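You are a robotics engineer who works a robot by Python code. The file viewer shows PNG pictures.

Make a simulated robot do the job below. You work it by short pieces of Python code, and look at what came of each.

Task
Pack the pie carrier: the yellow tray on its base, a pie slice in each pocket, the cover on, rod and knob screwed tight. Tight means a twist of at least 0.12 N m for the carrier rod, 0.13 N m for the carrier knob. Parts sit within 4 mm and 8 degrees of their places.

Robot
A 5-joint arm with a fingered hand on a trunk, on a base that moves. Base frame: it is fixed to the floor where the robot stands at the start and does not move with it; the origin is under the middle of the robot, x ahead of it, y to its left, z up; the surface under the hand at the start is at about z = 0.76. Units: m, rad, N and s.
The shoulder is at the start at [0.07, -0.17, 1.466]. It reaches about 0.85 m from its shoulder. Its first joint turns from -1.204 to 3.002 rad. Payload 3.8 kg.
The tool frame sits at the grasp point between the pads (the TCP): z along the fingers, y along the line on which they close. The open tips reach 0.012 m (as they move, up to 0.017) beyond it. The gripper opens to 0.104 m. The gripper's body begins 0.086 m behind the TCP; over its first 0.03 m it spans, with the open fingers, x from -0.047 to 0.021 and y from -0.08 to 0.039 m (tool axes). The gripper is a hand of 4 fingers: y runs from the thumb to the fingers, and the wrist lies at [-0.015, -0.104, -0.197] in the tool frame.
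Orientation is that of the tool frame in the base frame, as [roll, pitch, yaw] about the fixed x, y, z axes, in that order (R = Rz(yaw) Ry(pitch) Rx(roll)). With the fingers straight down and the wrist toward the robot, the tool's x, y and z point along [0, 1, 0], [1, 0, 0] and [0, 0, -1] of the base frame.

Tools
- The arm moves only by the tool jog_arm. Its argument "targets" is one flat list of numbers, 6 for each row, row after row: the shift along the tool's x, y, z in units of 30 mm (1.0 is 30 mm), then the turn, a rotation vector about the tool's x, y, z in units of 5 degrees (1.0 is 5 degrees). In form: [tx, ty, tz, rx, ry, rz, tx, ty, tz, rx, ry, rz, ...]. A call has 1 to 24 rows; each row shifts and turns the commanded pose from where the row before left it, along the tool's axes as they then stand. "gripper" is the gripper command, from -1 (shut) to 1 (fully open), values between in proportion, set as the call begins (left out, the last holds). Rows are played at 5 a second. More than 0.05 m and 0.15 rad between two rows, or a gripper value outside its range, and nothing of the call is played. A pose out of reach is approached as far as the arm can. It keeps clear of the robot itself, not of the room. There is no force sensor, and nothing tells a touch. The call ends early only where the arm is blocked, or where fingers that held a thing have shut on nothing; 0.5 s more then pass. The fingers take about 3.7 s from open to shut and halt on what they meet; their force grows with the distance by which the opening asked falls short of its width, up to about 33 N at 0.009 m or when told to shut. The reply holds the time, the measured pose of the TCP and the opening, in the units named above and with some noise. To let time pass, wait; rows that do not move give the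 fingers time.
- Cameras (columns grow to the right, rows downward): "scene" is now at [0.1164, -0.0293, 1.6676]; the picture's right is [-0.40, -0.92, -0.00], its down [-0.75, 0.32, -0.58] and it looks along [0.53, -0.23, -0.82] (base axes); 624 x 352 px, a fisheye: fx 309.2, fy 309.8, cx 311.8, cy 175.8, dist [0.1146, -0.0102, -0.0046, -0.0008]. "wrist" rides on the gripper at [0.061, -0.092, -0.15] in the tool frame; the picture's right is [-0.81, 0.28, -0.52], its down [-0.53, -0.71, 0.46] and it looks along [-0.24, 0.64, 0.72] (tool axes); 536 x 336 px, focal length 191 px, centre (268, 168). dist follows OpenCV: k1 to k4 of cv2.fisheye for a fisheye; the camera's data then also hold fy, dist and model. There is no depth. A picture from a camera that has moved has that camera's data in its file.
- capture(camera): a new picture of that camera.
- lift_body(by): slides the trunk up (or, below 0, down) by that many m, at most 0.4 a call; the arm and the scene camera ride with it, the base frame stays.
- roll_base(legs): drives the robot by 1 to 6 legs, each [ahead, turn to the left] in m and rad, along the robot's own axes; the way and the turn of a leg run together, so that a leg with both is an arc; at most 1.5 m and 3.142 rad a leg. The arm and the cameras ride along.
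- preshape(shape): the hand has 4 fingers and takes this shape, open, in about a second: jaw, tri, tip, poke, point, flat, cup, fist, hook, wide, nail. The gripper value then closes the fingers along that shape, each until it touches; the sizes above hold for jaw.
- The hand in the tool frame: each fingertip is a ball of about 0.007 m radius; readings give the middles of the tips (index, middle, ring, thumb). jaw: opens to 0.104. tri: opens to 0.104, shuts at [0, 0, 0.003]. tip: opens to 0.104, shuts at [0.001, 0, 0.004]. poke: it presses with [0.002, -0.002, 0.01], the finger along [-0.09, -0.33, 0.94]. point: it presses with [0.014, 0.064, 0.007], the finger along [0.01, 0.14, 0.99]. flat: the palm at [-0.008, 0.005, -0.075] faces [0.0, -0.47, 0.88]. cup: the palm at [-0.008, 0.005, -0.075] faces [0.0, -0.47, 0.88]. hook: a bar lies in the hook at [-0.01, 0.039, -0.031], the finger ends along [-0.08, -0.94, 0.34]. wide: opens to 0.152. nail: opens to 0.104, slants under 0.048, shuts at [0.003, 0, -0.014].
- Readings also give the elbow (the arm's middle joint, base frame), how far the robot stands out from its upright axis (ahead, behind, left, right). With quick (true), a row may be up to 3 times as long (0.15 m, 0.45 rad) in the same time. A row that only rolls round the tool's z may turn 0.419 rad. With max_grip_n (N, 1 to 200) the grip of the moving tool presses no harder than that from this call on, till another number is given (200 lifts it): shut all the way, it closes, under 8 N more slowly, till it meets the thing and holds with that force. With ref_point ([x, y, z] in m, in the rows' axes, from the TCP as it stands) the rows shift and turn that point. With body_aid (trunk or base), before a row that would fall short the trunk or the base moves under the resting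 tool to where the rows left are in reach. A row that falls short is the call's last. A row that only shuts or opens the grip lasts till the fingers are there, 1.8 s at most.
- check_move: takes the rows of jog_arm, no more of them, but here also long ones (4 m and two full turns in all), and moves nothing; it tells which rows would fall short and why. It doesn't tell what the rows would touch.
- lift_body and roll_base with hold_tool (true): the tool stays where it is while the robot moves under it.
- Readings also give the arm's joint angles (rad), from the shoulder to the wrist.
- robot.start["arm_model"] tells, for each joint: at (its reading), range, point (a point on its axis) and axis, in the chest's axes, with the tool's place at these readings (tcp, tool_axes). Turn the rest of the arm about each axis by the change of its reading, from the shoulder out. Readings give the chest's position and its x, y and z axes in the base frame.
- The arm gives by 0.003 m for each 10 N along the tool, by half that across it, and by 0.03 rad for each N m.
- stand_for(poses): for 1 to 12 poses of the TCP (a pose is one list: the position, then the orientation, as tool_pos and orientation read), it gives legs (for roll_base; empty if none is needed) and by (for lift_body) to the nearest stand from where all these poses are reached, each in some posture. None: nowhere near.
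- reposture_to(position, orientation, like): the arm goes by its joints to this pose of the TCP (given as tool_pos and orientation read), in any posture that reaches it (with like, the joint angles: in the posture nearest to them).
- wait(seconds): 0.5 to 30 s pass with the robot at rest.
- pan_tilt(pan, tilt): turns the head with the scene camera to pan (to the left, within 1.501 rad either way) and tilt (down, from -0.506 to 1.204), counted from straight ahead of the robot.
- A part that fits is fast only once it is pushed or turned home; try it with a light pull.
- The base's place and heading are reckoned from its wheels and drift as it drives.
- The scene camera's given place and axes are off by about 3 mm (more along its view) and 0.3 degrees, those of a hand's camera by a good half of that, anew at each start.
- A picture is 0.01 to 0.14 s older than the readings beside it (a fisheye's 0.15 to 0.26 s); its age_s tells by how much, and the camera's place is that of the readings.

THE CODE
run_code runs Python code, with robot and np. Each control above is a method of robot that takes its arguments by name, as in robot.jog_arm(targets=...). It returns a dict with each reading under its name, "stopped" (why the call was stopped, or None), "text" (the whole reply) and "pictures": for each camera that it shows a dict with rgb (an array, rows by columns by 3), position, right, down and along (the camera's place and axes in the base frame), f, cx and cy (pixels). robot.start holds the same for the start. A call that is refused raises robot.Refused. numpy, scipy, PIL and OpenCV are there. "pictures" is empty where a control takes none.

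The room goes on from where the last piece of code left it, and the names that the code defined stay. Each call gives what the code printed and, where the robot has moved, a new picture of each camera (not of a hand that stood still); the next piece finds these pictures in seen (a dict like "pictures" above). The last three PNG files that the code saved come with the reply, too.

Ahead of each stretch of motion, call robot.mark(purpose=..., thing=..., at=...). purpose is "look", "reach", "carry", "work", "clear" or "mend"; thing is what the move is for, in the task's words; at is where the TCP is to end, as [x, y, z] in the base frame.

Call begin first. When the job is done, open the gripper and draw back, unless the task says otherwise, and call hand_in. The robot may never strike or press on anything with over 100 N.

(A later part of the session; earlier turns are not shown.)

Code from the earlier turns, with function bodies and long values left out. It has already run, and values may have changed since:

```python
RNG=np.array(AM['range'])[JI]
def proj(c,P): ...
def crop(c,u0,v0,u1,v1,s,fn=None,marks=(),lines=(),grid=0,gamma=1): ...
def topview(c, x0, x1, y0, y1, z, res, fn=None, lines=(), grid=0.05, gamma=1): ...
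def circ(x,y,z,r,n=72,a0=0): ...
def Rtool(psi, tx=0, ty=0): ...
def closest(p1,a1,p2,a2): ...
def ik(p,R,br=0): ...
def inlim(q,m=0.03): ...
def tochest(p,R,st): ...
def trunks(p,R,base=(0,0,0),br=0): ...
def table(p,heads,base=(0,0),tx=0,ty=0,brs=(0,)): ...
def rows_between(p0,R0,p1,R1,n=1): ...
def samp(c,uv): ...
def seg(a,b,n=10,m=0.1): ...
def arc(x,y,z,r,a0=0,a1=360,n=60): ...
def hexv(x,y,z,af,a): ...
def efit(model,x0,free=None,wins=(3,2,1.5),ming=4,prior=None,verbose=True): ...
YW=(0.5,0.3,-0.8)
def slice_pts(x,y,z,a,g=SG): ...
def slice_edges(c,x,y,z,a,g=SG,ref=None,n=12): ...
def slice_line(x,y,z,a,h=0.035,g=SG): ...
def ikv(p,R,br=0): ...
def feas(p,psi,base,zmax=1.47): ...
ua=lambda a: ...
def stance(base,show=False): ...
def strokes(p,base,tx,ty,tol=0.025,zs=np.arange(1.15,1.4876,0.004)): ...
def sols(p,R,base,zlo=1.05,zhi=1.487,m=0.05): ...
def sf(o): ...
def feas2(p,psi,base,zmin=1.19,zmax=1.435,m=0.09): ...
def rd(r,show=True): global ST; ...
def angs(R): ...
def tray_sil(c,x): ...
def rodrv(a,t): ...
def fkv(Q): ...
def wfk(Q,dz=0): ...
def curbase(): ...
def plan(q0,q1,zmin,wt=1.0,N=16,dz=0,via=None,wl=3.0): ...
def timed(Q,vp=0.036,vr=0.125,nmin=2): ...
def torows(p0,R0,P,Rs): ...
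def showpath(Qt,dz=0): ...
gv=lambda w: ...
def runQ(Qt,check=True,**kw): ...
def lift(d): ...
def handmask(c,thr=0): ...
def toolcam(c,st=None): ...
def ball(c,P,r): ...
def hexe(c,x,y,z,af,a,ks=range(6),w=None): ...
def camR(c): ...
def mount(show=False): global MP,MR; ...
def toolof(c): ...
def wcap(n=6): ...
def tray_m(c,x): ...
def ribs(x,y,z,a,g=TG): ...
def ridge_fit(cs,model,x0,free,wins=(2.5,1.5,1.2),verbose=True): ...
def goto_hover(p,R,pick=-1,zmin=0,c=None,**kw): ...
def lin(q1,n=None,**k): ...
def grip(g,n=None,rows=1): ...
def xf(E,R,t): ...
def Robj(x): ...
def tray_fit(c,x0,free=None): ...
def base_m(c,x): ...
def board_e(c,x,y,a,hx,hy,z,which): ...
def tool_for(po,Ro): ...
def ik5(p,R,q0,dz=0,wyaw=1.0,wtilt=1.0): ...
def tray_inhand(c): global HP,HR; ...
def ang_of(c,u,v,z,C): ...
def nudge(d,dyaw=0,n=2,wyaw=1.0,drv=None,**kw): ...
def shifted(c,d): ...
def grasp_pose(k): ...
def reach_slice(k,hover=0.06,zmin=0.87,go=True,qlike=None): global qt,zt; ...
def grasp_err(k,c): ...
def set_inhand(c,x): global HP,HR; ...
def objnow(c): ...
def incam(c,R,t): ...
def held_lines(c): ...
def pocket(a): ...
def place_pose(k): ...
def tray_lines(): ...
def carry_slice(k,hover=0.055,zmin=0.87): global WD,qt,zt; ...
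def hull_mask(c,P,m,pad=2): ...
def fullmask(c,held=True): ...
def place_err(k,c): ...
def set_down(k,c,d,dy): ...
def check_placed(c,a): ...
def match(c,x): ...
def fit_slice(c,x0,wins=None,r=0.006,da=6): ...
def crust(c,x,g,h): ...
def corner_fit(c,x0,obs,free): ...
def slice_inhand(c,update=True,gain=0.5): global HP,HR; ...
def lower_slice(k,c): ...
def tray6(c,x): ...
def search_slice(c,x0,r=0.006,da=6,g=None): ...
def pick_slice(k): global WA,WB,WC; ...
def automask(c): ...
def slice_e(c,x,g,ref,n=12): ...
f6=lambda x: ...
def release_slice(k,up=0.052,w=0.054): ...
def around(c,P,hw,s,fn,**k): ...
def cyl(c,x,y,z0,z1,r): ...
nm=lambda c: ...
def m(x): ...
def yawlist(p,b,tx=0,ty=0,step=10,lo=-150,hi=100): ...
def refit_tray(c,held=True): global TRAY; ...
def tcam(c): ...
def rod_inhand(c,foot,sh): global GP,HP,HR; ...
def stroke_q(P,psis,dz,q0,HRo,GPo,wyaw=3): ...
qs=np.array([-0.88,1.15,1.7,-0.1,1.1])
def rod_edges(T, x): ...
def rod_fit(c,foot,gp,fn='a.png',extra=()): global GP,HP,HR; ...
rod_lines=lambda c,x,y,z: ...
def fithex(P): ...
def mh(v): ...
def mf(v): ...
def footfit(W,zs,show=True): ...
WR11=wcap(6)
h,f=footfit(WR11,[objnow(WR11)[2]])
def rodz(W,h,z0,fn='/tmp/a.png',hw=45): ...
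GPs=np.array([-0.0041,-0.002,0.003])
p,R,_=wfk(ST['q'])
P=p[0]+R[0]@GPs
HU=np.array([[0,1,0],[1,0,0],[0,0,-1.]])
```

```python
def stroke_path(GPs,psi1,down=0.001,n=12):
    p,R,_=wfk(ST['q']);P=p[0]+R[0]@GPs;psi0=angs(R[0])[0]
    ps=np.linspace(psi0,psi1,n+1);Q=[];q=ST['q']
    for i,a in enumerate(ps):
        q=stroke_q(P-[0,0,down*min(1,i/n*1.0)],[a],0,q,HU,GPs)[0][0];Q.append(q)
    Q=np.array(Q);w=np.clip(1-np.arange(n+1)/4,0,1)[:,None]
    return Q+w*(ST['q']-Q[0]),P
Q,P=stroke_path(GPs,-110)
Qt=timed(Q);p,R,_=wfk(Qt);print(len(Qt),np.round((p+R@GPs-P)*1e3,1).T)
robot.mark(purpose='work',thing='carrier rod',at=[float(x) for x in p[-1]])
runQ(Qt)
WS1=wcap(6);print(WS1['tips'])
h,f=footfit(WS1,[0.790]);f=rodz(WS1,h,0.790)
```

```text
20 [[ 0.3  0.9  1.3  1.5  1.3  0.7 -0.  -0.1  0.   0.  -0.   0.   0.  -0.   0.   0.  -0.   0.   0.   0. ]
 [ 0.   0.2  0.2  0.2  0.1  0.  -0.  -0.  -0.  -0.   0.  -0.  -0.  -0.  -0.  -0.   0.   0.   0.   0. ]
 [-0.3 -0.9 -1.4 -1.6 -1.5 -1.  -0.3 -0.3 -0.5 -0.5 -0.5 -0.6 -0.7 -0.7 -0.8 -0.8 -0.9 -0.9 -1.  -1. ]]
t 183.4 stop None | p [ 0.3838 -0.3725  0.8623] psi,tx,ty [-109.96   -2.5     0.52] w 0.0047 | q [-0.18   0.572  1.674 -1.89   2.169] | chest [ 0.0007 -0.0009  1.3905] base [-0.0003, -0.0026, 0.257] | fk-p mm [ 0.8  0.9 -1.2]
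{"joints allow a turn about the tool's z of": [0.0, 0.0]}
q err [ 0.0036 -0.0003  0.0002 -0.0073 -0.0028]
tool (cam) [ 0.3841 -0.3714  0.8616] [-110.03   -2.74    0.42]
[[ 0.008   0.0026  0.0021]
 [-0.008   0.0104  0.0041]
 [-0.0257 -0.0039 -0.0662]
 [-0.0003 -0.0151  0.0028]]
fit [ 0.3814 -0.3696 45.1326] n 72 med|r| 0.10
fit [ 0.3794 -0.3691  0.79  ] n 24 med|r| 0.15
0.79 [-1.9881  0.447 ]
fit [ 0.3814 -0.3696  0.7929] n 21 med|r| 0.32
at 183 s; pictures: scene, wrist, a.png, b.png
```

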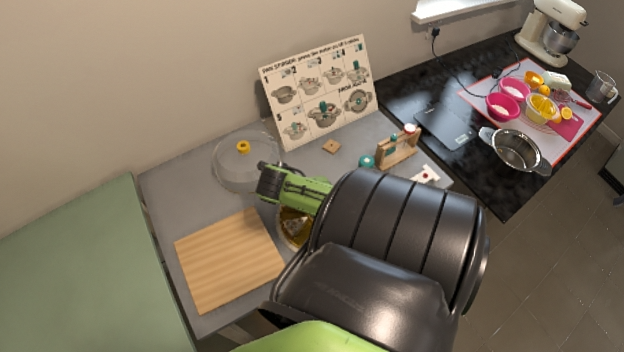

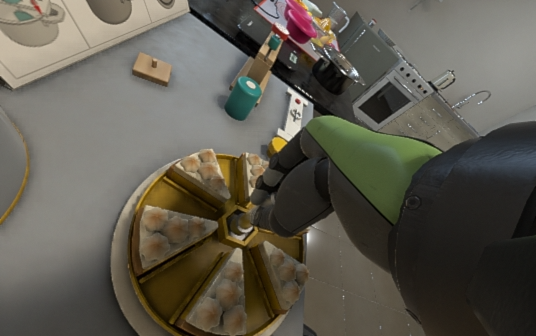

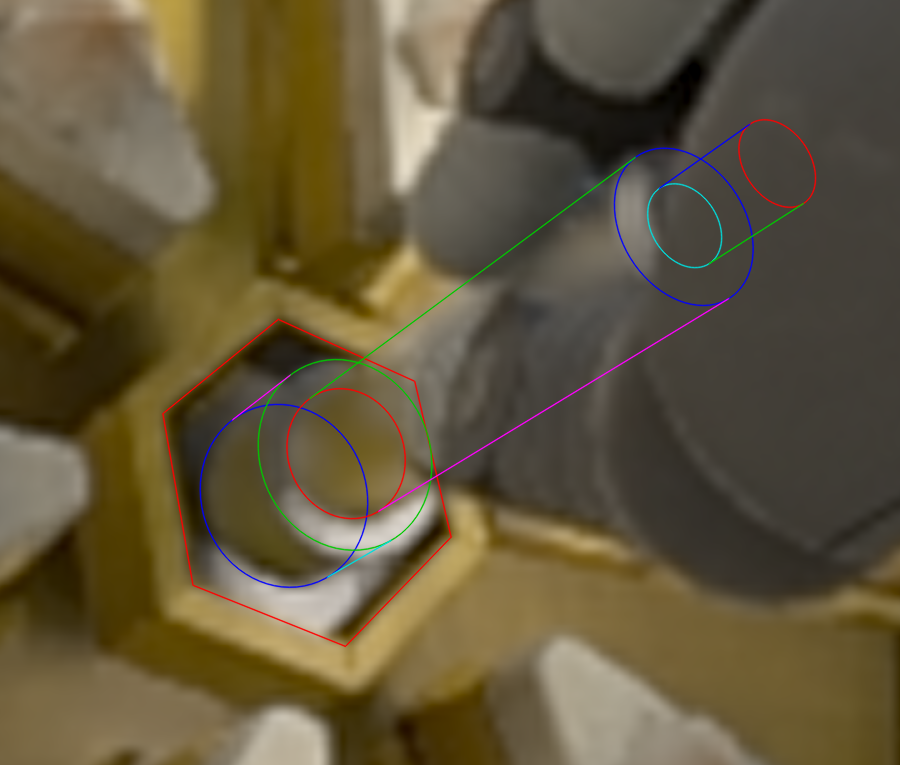

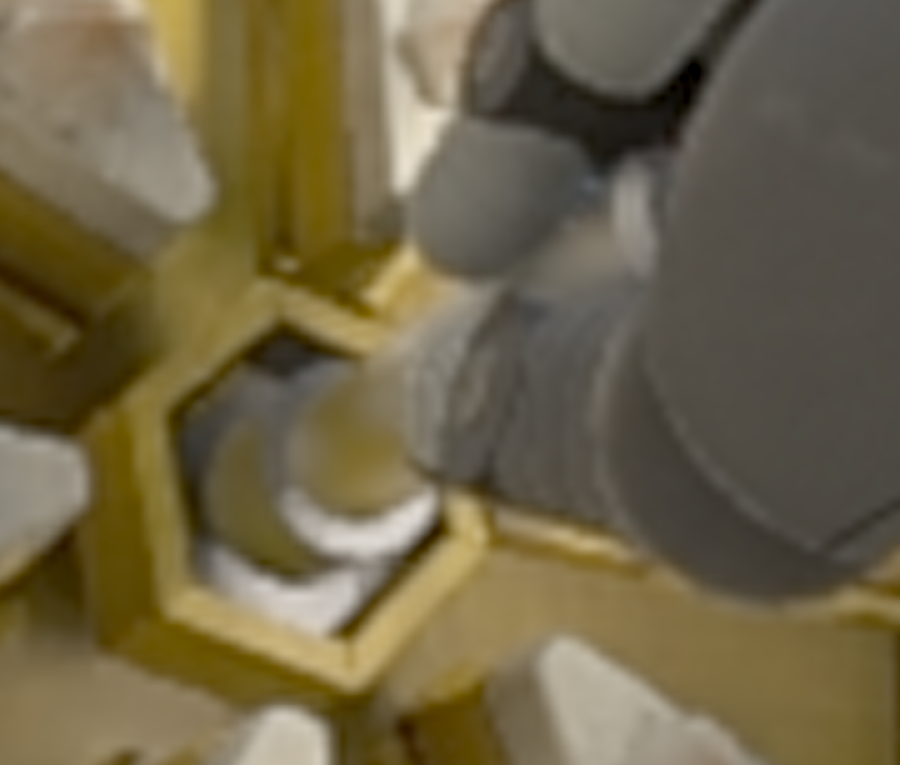

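```python
def ccen(t):
    t=np.array(t)[[0,1,3],:2];A=t[1:]-t[0];b=((t[1:]**2).sum(1)-(t[0]**2).sum())/2;c=np.linalg.solve(A,b);return c,np.linalg.norm(t[0]-c)
def back_path(G0,G1,psi1,up=0.0,n=12):
    p,R,_=wfk(ST['q']);P=p[0]+R[0]@G0;psi0=angs(R[0])[0]
    ps=np.linspace(psi0,psi1,n+1);Q=[];q=ST['q']
    for i,a in enumerate(ps):
        s=i/n;q=stroke_q(P+[0,0,up*s],[a],0,q,HU,G0+(G1-G0)*s)[0][0];Q.append(q)
    Q=np.array(Q);w=np.clip(1-np.arange(n+1)/4,0,1)[:,None]
    return Q+w*(ST['q']-Q[0]),P
print(ccen(WS1['tips']))
G0=np.array([-0.0043,-0.0024,0.003]);G1=np.array([0,-0.0015,0.003])
Q,P=back_path(G0,G1,14);print(P)
Qt=timed(Q,vr=0.14);p,R,_=wfk(Qt);print(len(Qt),np.round((p+R@G1-P)*1e3,1).T)
robot.mark(purpose='work',thing='carrier rod',at=[float(x) for x in p[-1]])
runQ(np.vstack([ST['q'],Qt]),gripper=gv(0.034))
WS2=wcap(6);print(WS2['tips'])
h,f=footfit(WS2,[0.790]);f=rodz(WS2,h,0.790)
```

```text
(array([-0.0043, -0.0024]), np.float64(0.013320117853043196))
[ 0.3814 -0.3681  0.8579]
18 [[ 3.8  3.8  3.7  3.5  3.3  3.   2.6  2.3  1.9  1.5  1.2  0.8  0.6  0.3  0.1  0.  -0.  -0. ]
 [-2.1 -1.7 -1.2 -0.6 -0.1  0.4  0.7  0.9  1.1  1.2  1.2  1.1  1.   0.8  0.6  0.3  0.1 -0. ]
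 [ 0.  -0.  -0.  -0.1 -0.  -0.  -0.  -0.  -0.  -0.   0.  -0.   0.   0.  -0.   0.   0.   0. ]]
t 188.7 stop None | p [ 0.3826 -0.367   0.8591] psi,tx,ty [14.24 -3.41 -1.21] w 0.0319 | q [-0.855  1.087  1.709 -0.164  1.082] | chest [ 0.0002 -0.0003  1.3887] base [-0.0003, -0.0026, 0.257] | fk-p mm [-0.5  0.2  0.5]
{"joints allow a turn about the tool's z of": [0.0, 0.0]}
q err [-0.0019  0.0028  0.0019 -0.0005 -0.0004]
tool (cam) [ 0.3828 -0.3664  0.8591] [14.26 -3.5  -1.18]
[[ 0.0097  0.0245  0.0039]
 [-0.0094  0.024   0.0038]
 [-0.0249 -0.006  -0.0554]
 [ 0.     -0.025   0.0034]]
fit [ 0.3825 -0.3669 44.8553] n 66 med|r| 0.10
fit [ 0.3824 -0.3664  0.79  ] n 22 med|r| 0.09
0.79 [-0.0396  0.4083]
fit [ 0.3825 -0.3669  0.7901] n 23 med|r| 0.10
at 189 s; pictures: scene, wrist, a.png, b.png
```

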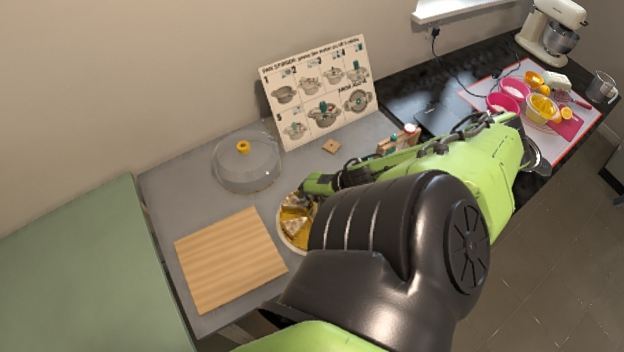

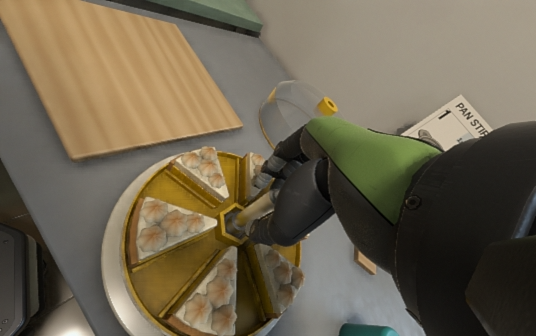

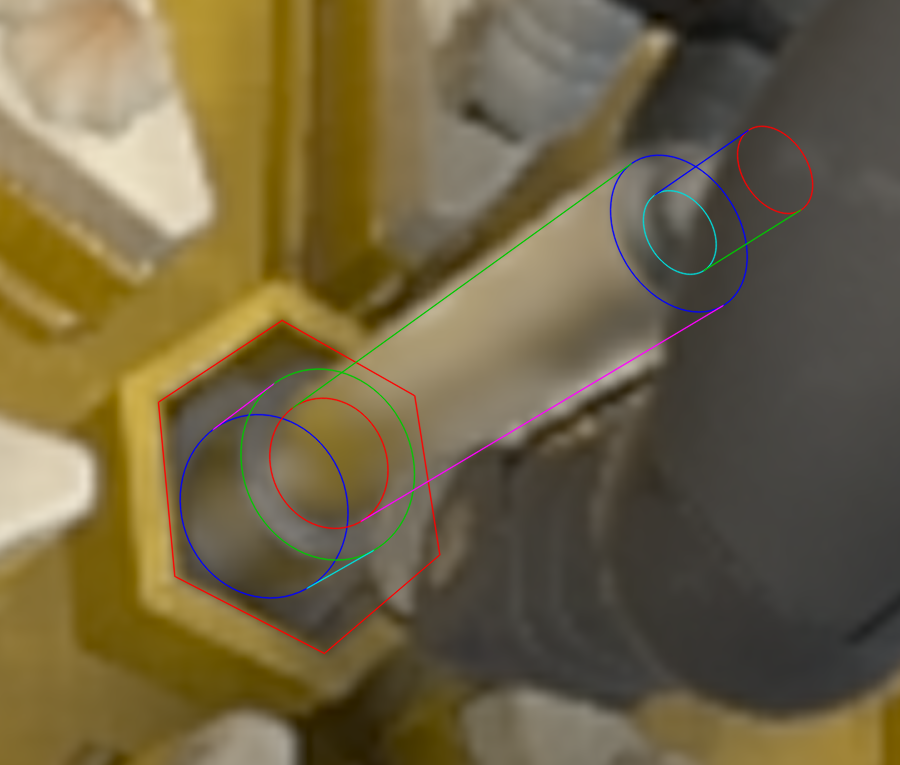

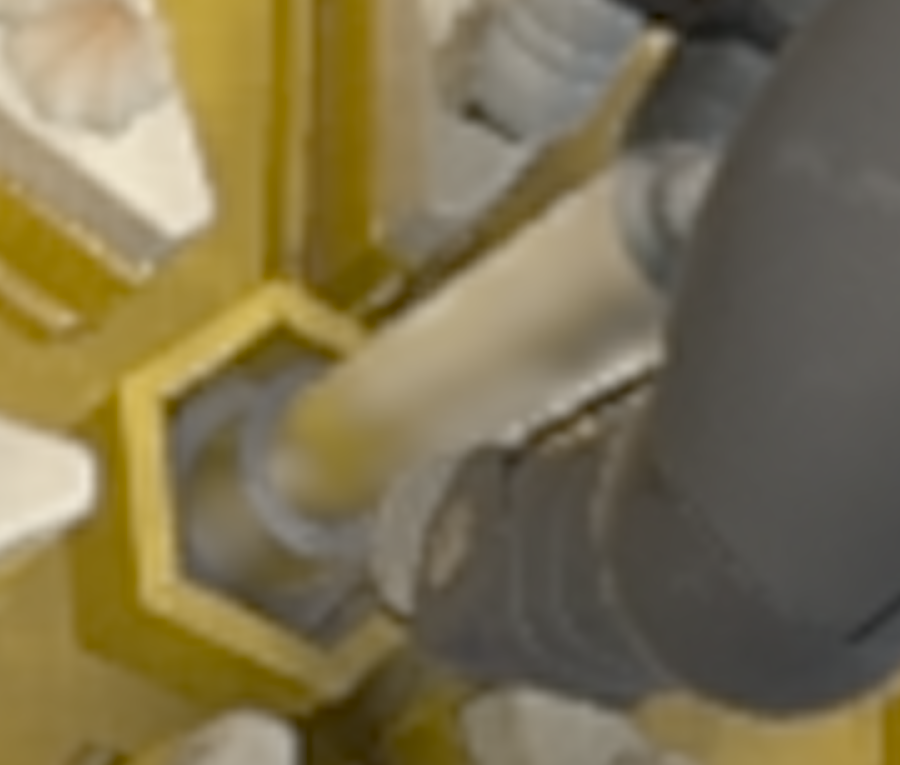

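```python
def do_stroke(N,psi1=-110,down=0.0015,vr=0.125):
    grip(-1,N);c_,r_=ccen(ST['fingertips']);print('centre',np.round(c_*1e3,1),round(r_*1e3,1))
    if np.linalg.norm(c_-[0,-0.0015])>0.005 or not 0.011<r_<0.0165: print('odd grip');return False
    G=np.r_[c_,0.003];Q,P=stroke_path(G,psi1,down);print('P',P);Qt=timed(Q,vr=vr);p,R,_=wfk(Qt)
    robot.mark(purpose='work',thing='carrier rod',at=[float(x) for x in p[-1]])
    return runQ(Qt)
robot.mark(purpose='work',thing='carrier rod',at=[float(x) for x in ST['p']])
do_stroke(20)
WS3=wcap(6);print(WS3['tips'],ccen(WS3['tips']))
h,f=footfit(WS3,[0.790]);f=rodz(WS3,h,0.792)
```

```text
t 190.6 stop None | p [ 0.3829 -0.3671  0.8595] psi,tx,ty [14.01 -3.41 -1.21] w 0.0061 | q [-0.853  1.087  1.709 -0.166  1.084] | chest [ 0.0002 -0.0001  1.3889] base [-0.0003, -0.0026, 0.257] | fk-p mm [0.1 0.3 0.7]
{"joints allow a turn about the tool's z of": [0.0, 0.0]}
tips [[0.0077, 0.0072, 0.0045], [-0.0084, 0.0064, 0.0042], [-0.0249, -0.0068, -0.0609], [-0.0001, -0.0161, 0.003]]
centre [ 0.1 -3.2] 12.9
P [ 0.38   -0.3675  0.857 ]
t 194.8 stop None | p [ 0.3793 -0.3704  0.8595] psi,tx,ty [-109.81   -2.5     1.03] w 0.0047 | q [-0.202  0.571  1.689 -1.876  2.187] | chest [0.002  0.0005 1.3918] base [-0.0003, -0.0026, 0.257] | fk-p mm [1.6 1.  0.1]
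{"joints allow a turn about the tool's z of": [0.0, 0.0]}
q err [-0.0021 -0.0015 -0.0021  0.0104  0.0059]
tool (cam) [ 0.3795 -0.3704  0.8593] [-109.94   -2.53    1.14]
[[ 0.0071  0.0072  0.0045]
 [-0.0107  0.0048  0.0041]
 [-0.0256 -0.0044 -0.0662]
 [-0.0031 -0.0156  0.0026]] (array([-0.0006, -0.003 ]), np.float64(0.012804720320970396))
fit [ 0.3813 -0.3696 45.8657] n 77 med|r| 0.11
fit [ 0.3793 -0.3694  0.79  ] n 26 med|r| 0.25
0.79 [-2.0238  0.1434]
fit [ 0.3813 -0.3696  0.7919] n 23 med|r| 0.50
at 195 s; pictures: scene, wrist, a.png, b.png
```

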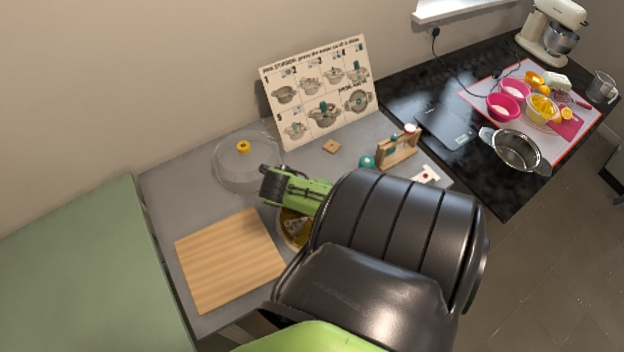

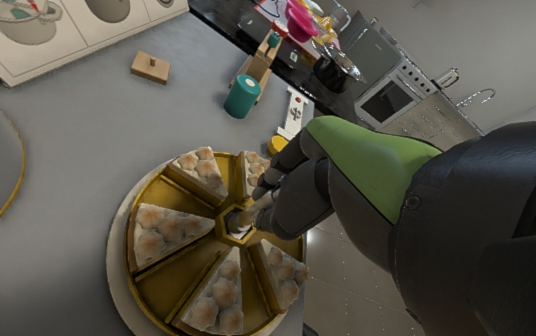

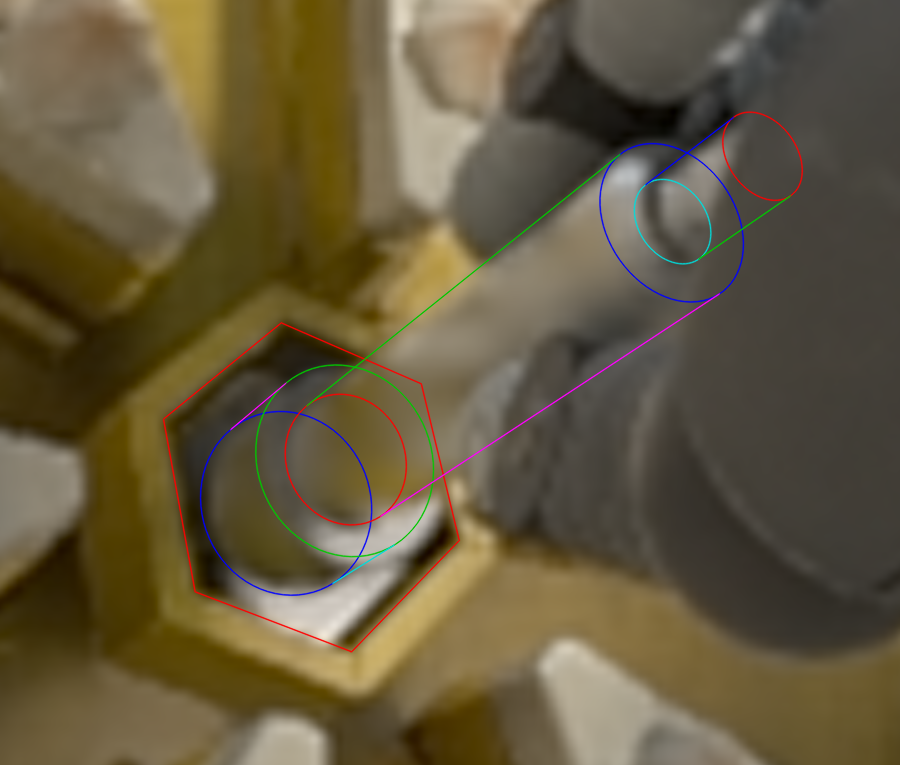

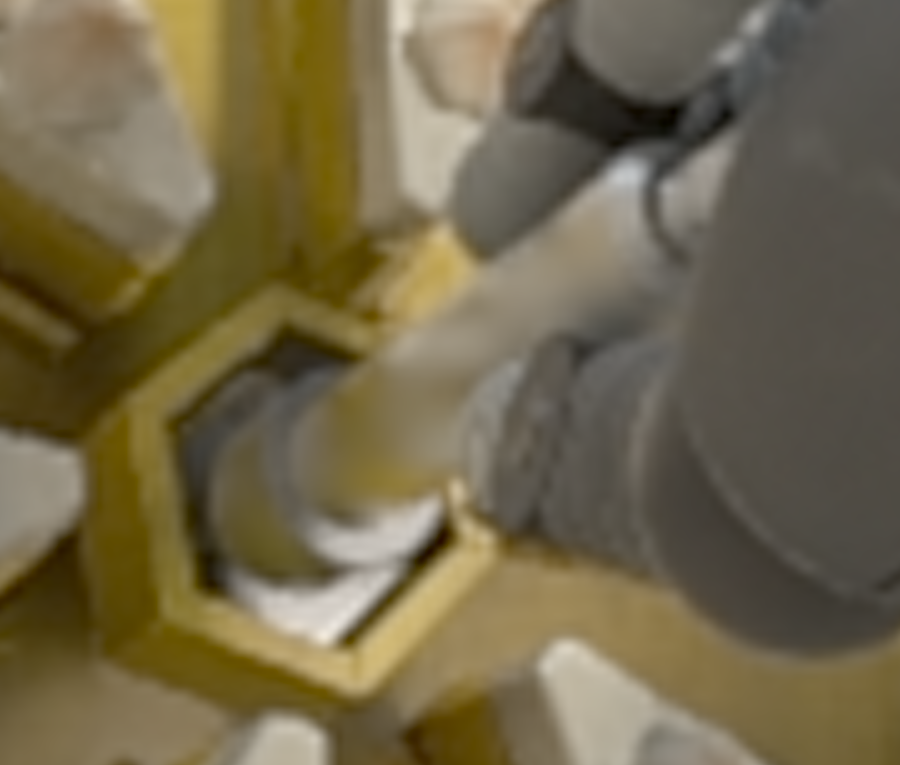

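```python
def do_back(psi1=14,w=0.034,G1=np.array([0,-0.003,0.003]),up=0.001,thing='carrier rod'):
    c_,r_=ccen(ST['fingertips']);Q,P=back_path(np.r_[c_,0.003],G1,psi1,up);print('P',P)
    Qt=timed(Q,vr=0.14);p,R,_=wfk(Qt)
    robot.mark(purpose='work',thing=thing,at=[float(x) for x in p[-1]])
    return runQ(np.vstack([ST['q'],Qt]),gripper=gv(w))
do_back()
WS4=wcap(8);print(WS4['tips'])
h,f=footfit(WS4,[0.790]);f=rodz(WS4,h,0.790)
print('rod in tool',WS4['tR'].T@(np.r_[h[:2],0.856]-WS4['tp']))
```

```text
P [ 0.3814 -0.3665  0.8565]
t 200.1 stop None | p [ 0.3819 -0.3667  0.859 ] psi,tx,ty [14.2  -3.64 -1.55] w 0.034 | q [-0.846  1.072  1.707 -0.166  1.063] | chest [-0.     -0.0005  1.3915] base [-0.0003, -0.0026, 0.257] | fk-p mm [0.5 0.8 1.9]
{"joints allow a turn about the tool's z of": [0.0, 0.0]}
q err [-0.0004  0.0005  0.0039 -0.0038 -0.0052]
tool (cam) [ 0.3821 -0.366   0.8602] [14.2  -3.71 -1.53]
[[ 0.007   0.0242  0.0051]
 [-0.0089  0.0241  0.0037]
 [-0.0246 -0.0071 -0.0561]
 [ 0.0007 -0.0261  0.003 ]]
fit [ 0.3823 -0.3671 45.6989] n 65 med|r| 0.10
fit [ 0.382  -0.3668  0.79  ] n 22 med|r| 0.11
0.79 [-0.2645  0.2555]
fit [ 0.3823 -0.3671  0.7897] n 24 med|r| 0.10
rod in tool [-0.001  -0.0003  0.0042]
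at 200 s; pictures: scene, wrist, a.png, b.png
```

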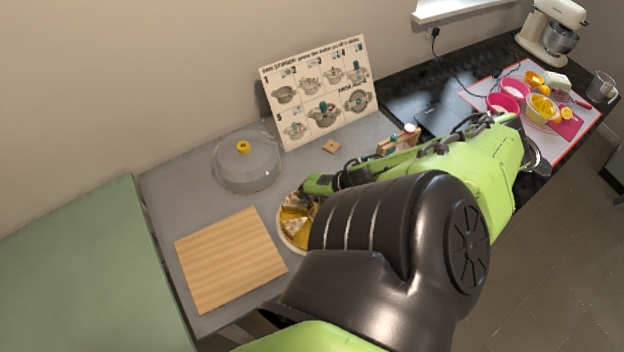

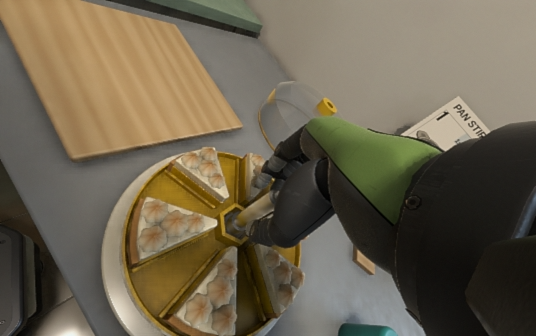

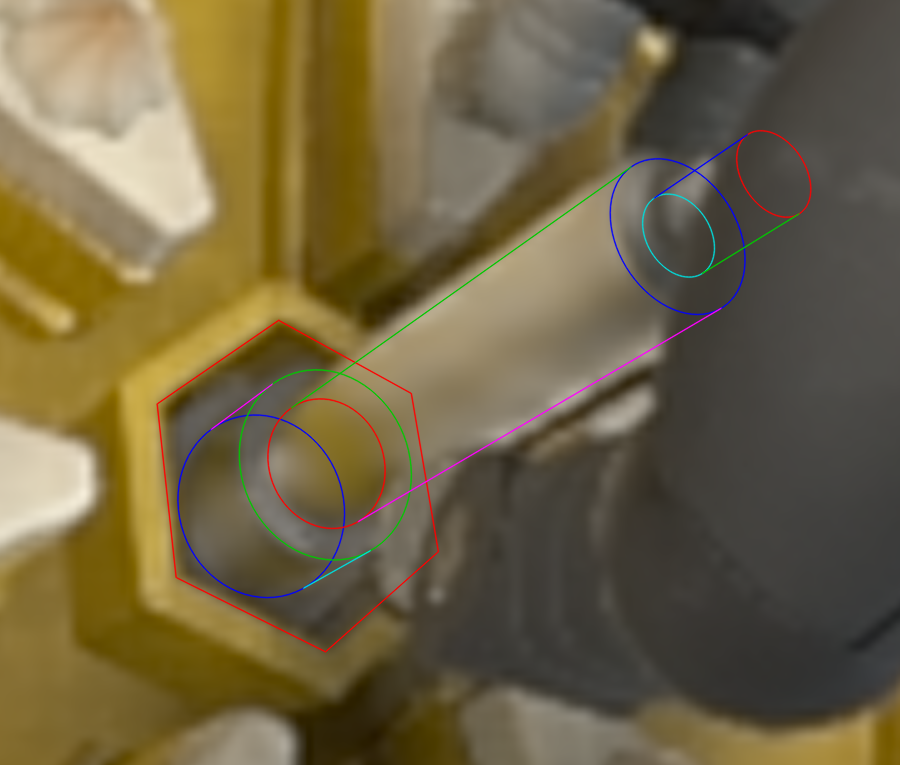

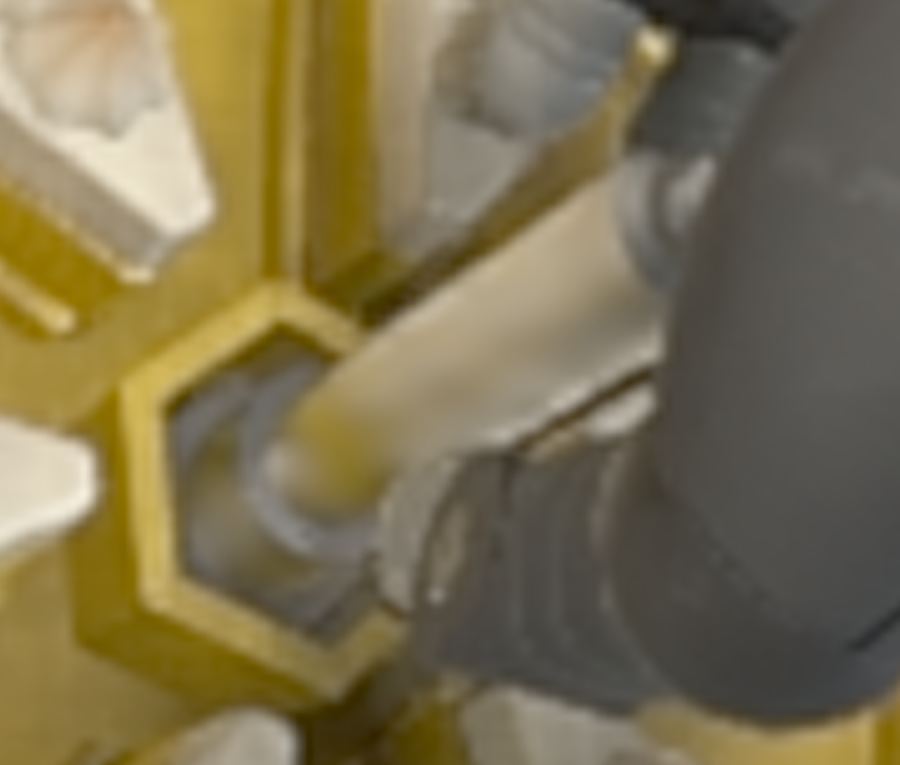

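```python
def stroke_path(GPs,psi1,down=0.001,n=12):
    p,R,_=wfk(ST['q']);P=p[0]+R[0]@GPs;psi0=angs(R[0])[0]
    ps=np.linspace(psi0,psi1,n+1);Q=[];q=ST['q']
    for i,a in enumerate(ps):
        q=stroke_q(P-[0,0,down*min(1,i/3)],[a],0,q,HU,GPs)[0][0];Q.append(q)
    Q=np.array(Q);w=np.clip(1-np.arange(n+1)/4,0,1)[:,None]
    return Q+w*(ST['q']-Q[0]),P
robot.mark(purpose='work',thing='carrier rod',at=[float(x) for x in ST['p']])
do_stroke(22,down=0.002)
WS5=wcap(6);print(WS5['tips'],ccen(WS5['tips']))
h,f=footfit(WS5,[0.790]);f=rodz(WS5,h,0.792)
```

```text
t 202.0 stop None | p [ 0.3807 -0.3659  0.8591] psi,tx,ty [14.08 -3.64 -1.38] w 0.0052 | q [-0.848  1.07   1.707 -0.166  1.061] | chest [-0.0003 -0.0004  1.3915] base [-0.0003, -0.0026, 0.257] | fk-p mm [-0.1 -0.1  1.1]
{"joints allow a turn about the tool's z of": [0.0, 0.0]}
tips [[0.0089, 0.0043, 0.0028], [-0.0089, 0.0092, 0.0039], [-0.025, -0.0072, -0.0609], [0.0003, -0.0129, 0.0017]]
centre [-2.1 -0.9] 12.2
P [ 0.3804 -0.3683  0.8572]
t 206.3 stop None | p [ 0.3836 -0.3689  0.8578] psi,tx,ty [-110.02   -2.21    0.57] w 0.005 | q [-0.18   0.565  1.669 -1.88   2.171] | chest [0.0012 0.0001 1.3918] base [-0.0002, -0.0026, 0.257] | fk-p mm [1.3 0.7 1.3]
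{"joints allow a turn about the tool's z of": [0.0, 0.0]}
q err [ 0.0065 -0.002  -0.0023 -0.0043 -0.0025]
tool (cam) [ 0.3852 -0.3692  0.8577] [-109.99   -2.27    0.61]
[[ 0.0077  0.0008  0.0014]
 [-0.0128  0.0089  0.0034]
 [-0.0245 -0.0043 -0.066 ]
 [ 0.0016 -0.0098  0.0019]] (array([-0.0042,  0.0006]), np.float64(0.011927669969291383))
fit [ 0.381  -0.3661 40.6507] n 30 med|r| 0.24
fit [ 0.3816 -0.3666  0.79  ] n 20 med|r| 0.38
0.79 [ 0.6349 -0.5281]
fit [ 0.381  -0.3661  0.7929] n 11 med|r| 0.19
at 206 s; pictures: scene, wrist, a.png, b.png
```

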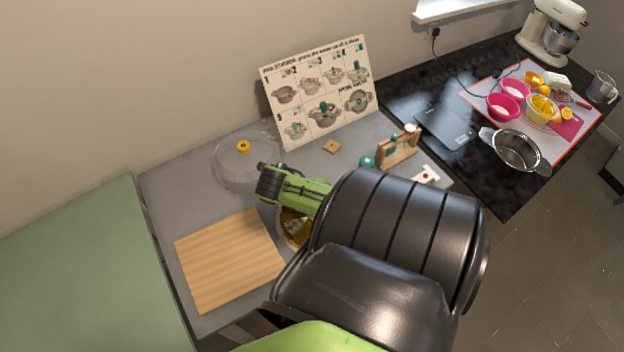

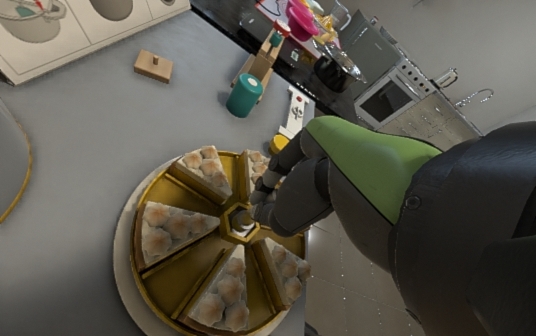

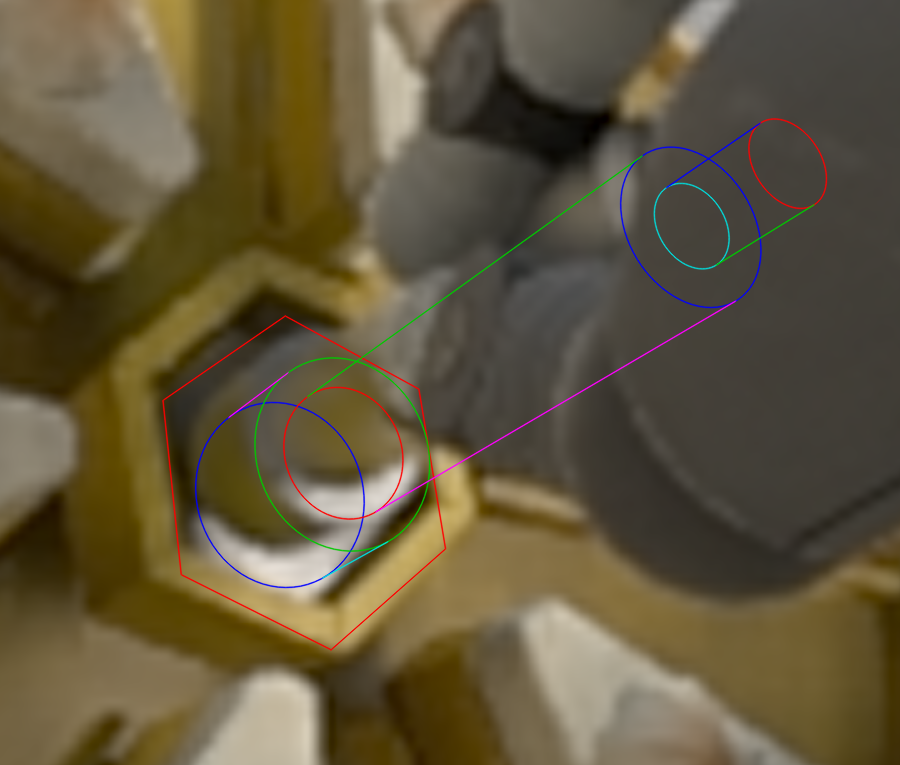

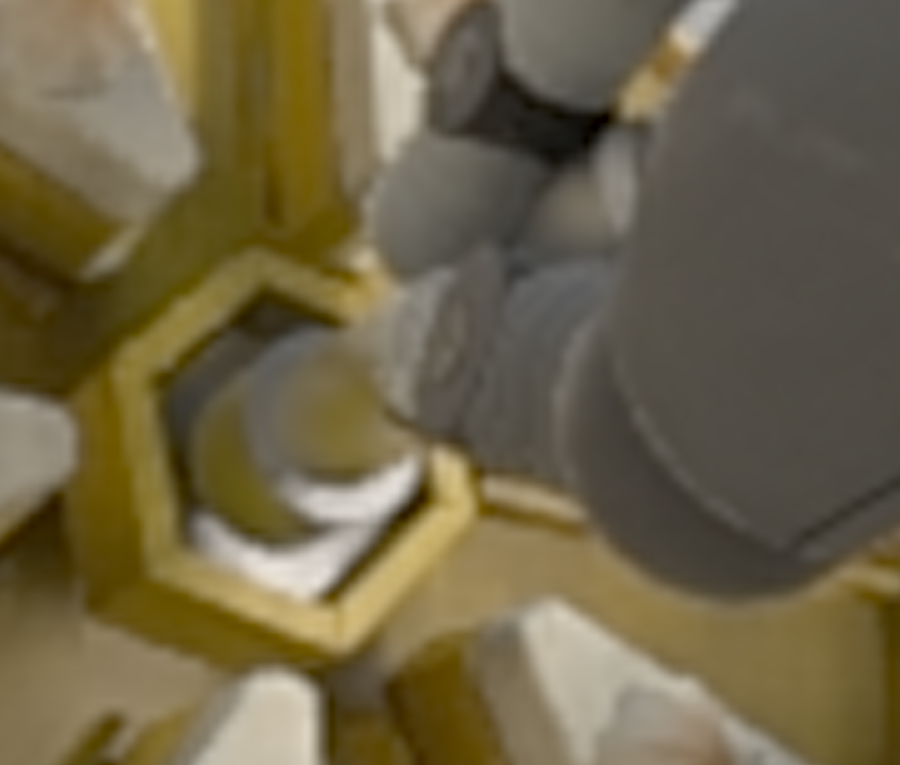

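```python
def hubfit(W,x0=(0.3823,-0.3685),a0=45.5,span=0.004):
    c=nm(W);d=np.array(x0)-c['position'][:2];an=np.degrees(np.arctan2(-d[1],-d[0]))
    def mh(v):
        E=[]
        for af in (0.0338,0.0427):
            V=hexv(v[0],v[1],0.8,af,v[2]);V0=hexv(0,0,0,af,a0)
            for i in range(6):
                m=(V0[i]+V0[i+1])[:2];m/=np.linalg.norm(m)
                if m@ua(an)>-0.6: E.append((c,seg(V[i]*.85+V[i+1]*.15,V[i]*.15+V[i+1]*.85,10),YW))
        return E
    def score(v):
        s=0
        for af,w in ((0.0383,1),(0.030,-0.6),(0.047,-0.4)):
            V=hexv(v[0],v[1],0.8,af,v[2]);P=np.concatenate([V[i]+(V[i+1]-V[i])*np.linspace(0,1,6,endpoint=False)[:,None] for i in range(6)])
            k=((P[:,:2]-v[:2])@ua(an))>-0.6*af/2
            I=samp(c,proj(c,P[k])[None])[0];s+=w*((I[:,0]+I[:,1])/2-0.7*I[:,2]).mean()
        return s
    g=np.arange(-span,span+1e-6,0.001)
    v=max((np.array([x0[0]+a,x0[1]+b,a0+t]) for a in g for b in g for t in range(-30,30,5)),key=score)
    a0=v[2]
    return efit(mh,v,wins=(1.5,1,1))
h=hubfit(WS5);f=rodz(WS5,h,0.791)
for W in (WS1,WS3): hubfit(W)
```

```text
fit [ 0.3825 -0.37   44.9447] n 77 med|r| 0.11
fit [ 0.3825 -0.37    0.792 ] n 23 med|r| 0.31
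fit [ 0.3814 -0.3696 45.12  ] n 72 med|r| 0.10
fit [ 0.3814 -0.3696 45.8859] n 77 med|r| 0.10
at 206 s; pictures: a.png, b.png
```

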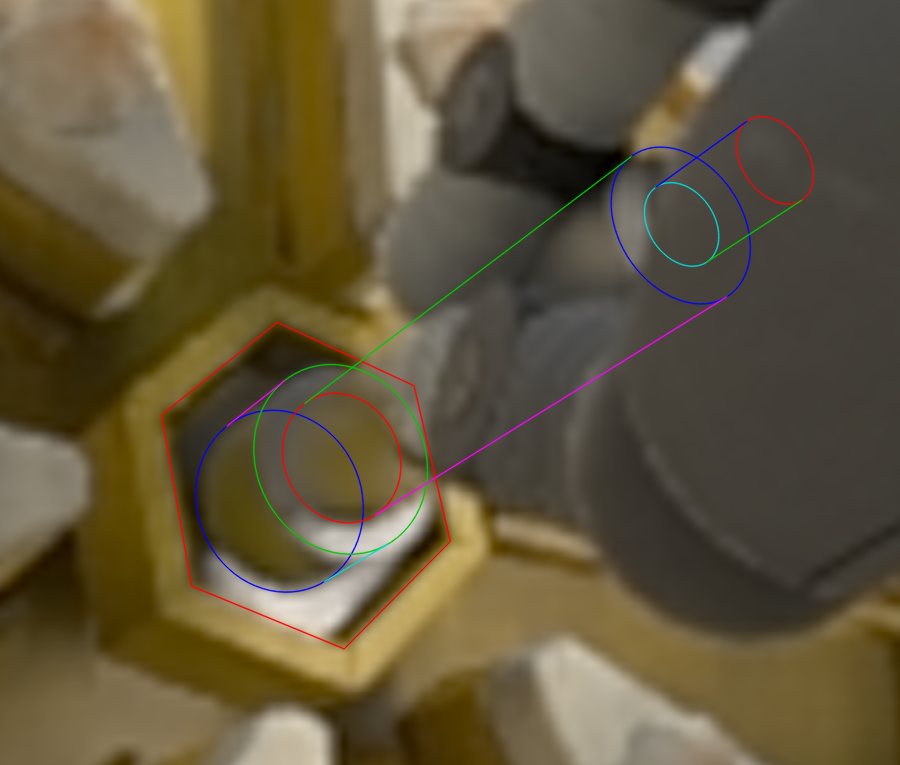

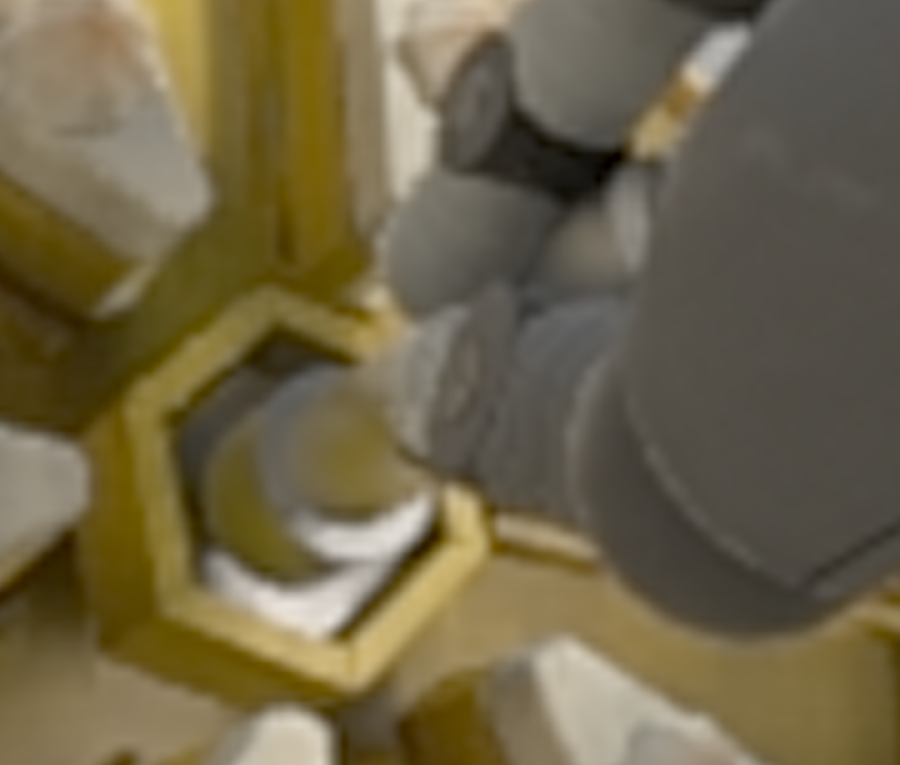

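```python
QSTART=np.array([-0.854,1.087,1.709,-0.165,1.083])
def do_back(qend,w=0.034,G1=np.array([0,-0.003,0.003]),thing='carrier rod',G0=None):
    if G0 is None: G0=np.r_[ccen(ST['fingertips'])[0],0.003]
    psi1=angs(wfk(qend)[1][0])[0]
    Q,P=back_path(G0,G1,psi1,0.001);Q=Q+np.linspace(0,1,len(Q))[:,None]**2*(qend-Q[-1])
    Qt=timed(Q,vr=0.14);p,R,_=wfk(Qt);print('dev',np.round(np.abs(p+R@G1-P).max(0)*1e3,1))
    robot.mark(purpose='work',thing=thing,at=[float(x) for x in p[-1]])
    return runQ(np.vstack([ST['q'],Qt]),gripper=gv(w))
do_back(QSTART)
WS6=wcap(8);print(WS6['tips'])
h=hubfit(WS6);f=rodz(WS6,h,0.790)
print('rod in tool',WS6['tR'].T@(np.r_[h[:2],0.856]-WS6['tp']))
```

```text
dev [5.  2.8 3.7]
t 211.5 stop None | p [ 0.3817 -0.3678  0.8618] psi,tx,ty [14.02 -3.36 -1.38] w 0.0332 | q [-0.853  1.086  1.705 -0.162  1.079] | chest [-0.0008 -0.0019  1.3913] base [-0.0003, -0.0026, 0.257] | fk-p mm [-0.  -1.8  0.2]
{"joints allow a turn about the tool's z of": [0.0, 0.0]}
q err [ 0.001 -0.001 -0.004  0.003 -0.004]
tool (cam) [ 0.383  -0.3681  0.8615] [14.24 -3.58 -1.33]
[[ 0.0092  0.024   0.0041]
 [-0.0087  0.0242  0.0043]
 [-0.025  -0.0065 -0.0557]
 [-0.0003 -0.025   0.0024]]
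fit [ 0.3823 -0.3677 46.2035] n 68 med|r| 0.10
fit [ 0.3823 -0.3677  0.7893] n 23 med|r| 0.13
rod in tool [ 0.0007 -0.0009  0.0054]
at 211 s; pictures: scene, wrist, a.png, b.png
```

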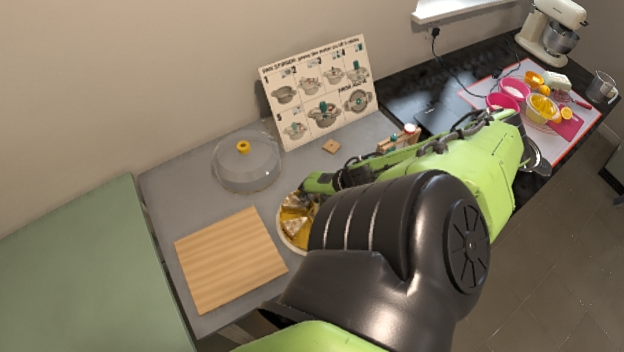

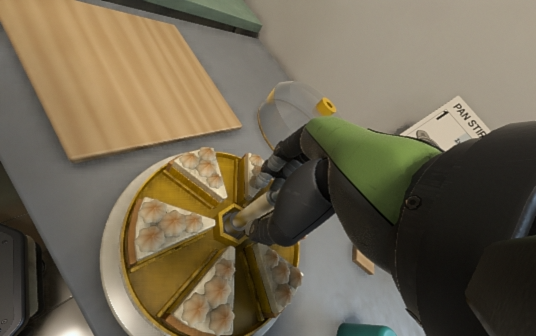

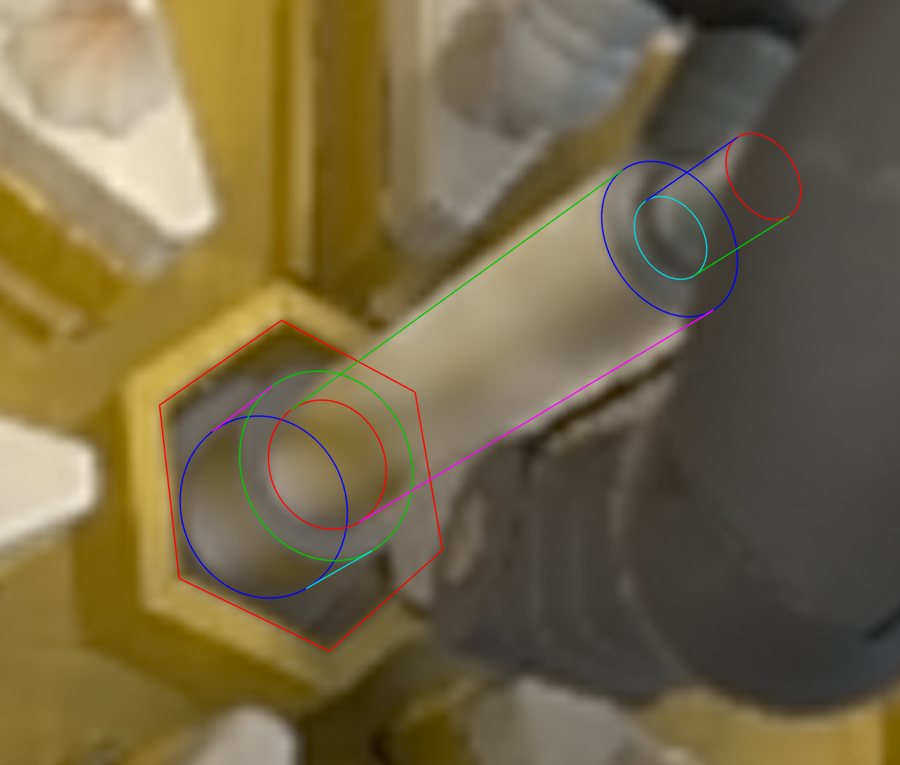

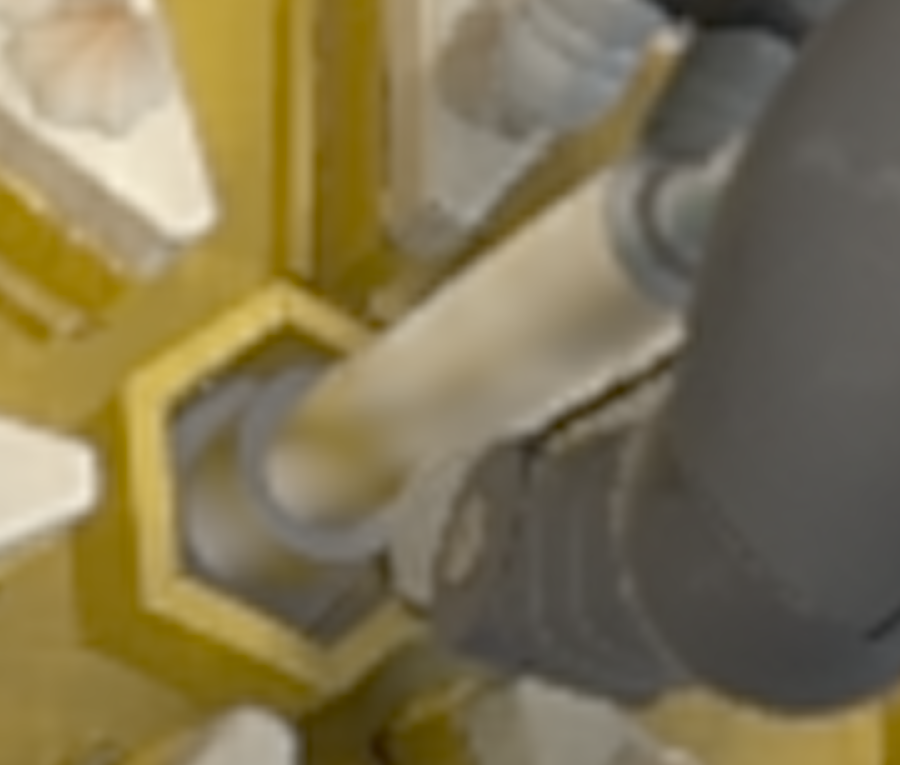

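```python
robot.mark(purpose='work',thing='carrier rod',at=[float(x) for x in ST['p']])
do_stroke(22,down=0.002)
WS7=wcap(6);print(WS7['tips'],ccen(WS7['tips']))
h=hubfit(WS7);f=rodz(WS7,h,0.791)
```

```text
t 213.4 stop None | p [ 0.3817 -0.3681  0.8617] psi,tx,ty [14.18 -3.41 -1.21] w 0.004 | q [-0.853  1.086  1.705 -0.162  1.08 ] | chest [-0.0006 -0.0018  1.3913] base [-0.0003, -0.0026, 0.257] | fk-p mm [ 0.1 -1.4  0.2]
{"joints allow a turn about the tool's z of": [0.0, 0.0]}
tips [[0.0087, 0.0065, 0.0054], [-0.0083, 0.0072, 0.0031], [-0.0256, -0.0071, -0.0596], [0.0004, -0.0151, 0.003]]
centre [-0.2 -2.5] 12.6
P [ 0.3796 -0.3703  0.8588]
t 217.7 stop None | p [ 0.378  -0.3699  0.8608] psi,tx,ty [-110.3    -2.67    0.4 ] w 0.0014 | q [-0.195  0.569  1.682 -1.888  2.182] | chest [-0.0011  0.0005  1.3925] base [-0.0003, -0.0026, 0.257] | fk-p mm [-0.5  0.2  0.3]
{"joints allow a turn about the tool's z of": [0.0, 0.0]}
q err [ 0.0017 -0.0031 -0.0017 -0.0065  0.0026]
tool (cam) [ 0.3772 -0.3714  0.8593] [-110.25   -2.8     0.55]
[[ 0.0087  0.0065  0.0054]
 [-0.0092  0.0023  0.0017]
 [-0.0256 -0.0039 -0.0665]
 [-0.007  -0.0111  0.0008]] (array([ 0.0014, -0.0028]), np.float64(0.011819584702893841))
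fit [ 0.3819 -0.3706 44.6381] n 79 med|r| 0.12
fit [ 0.3819 -0.3706  0.7921] n 20 med|r| 0.20
at 218 s; pictures: scene, wrist, a.png, b.png
```

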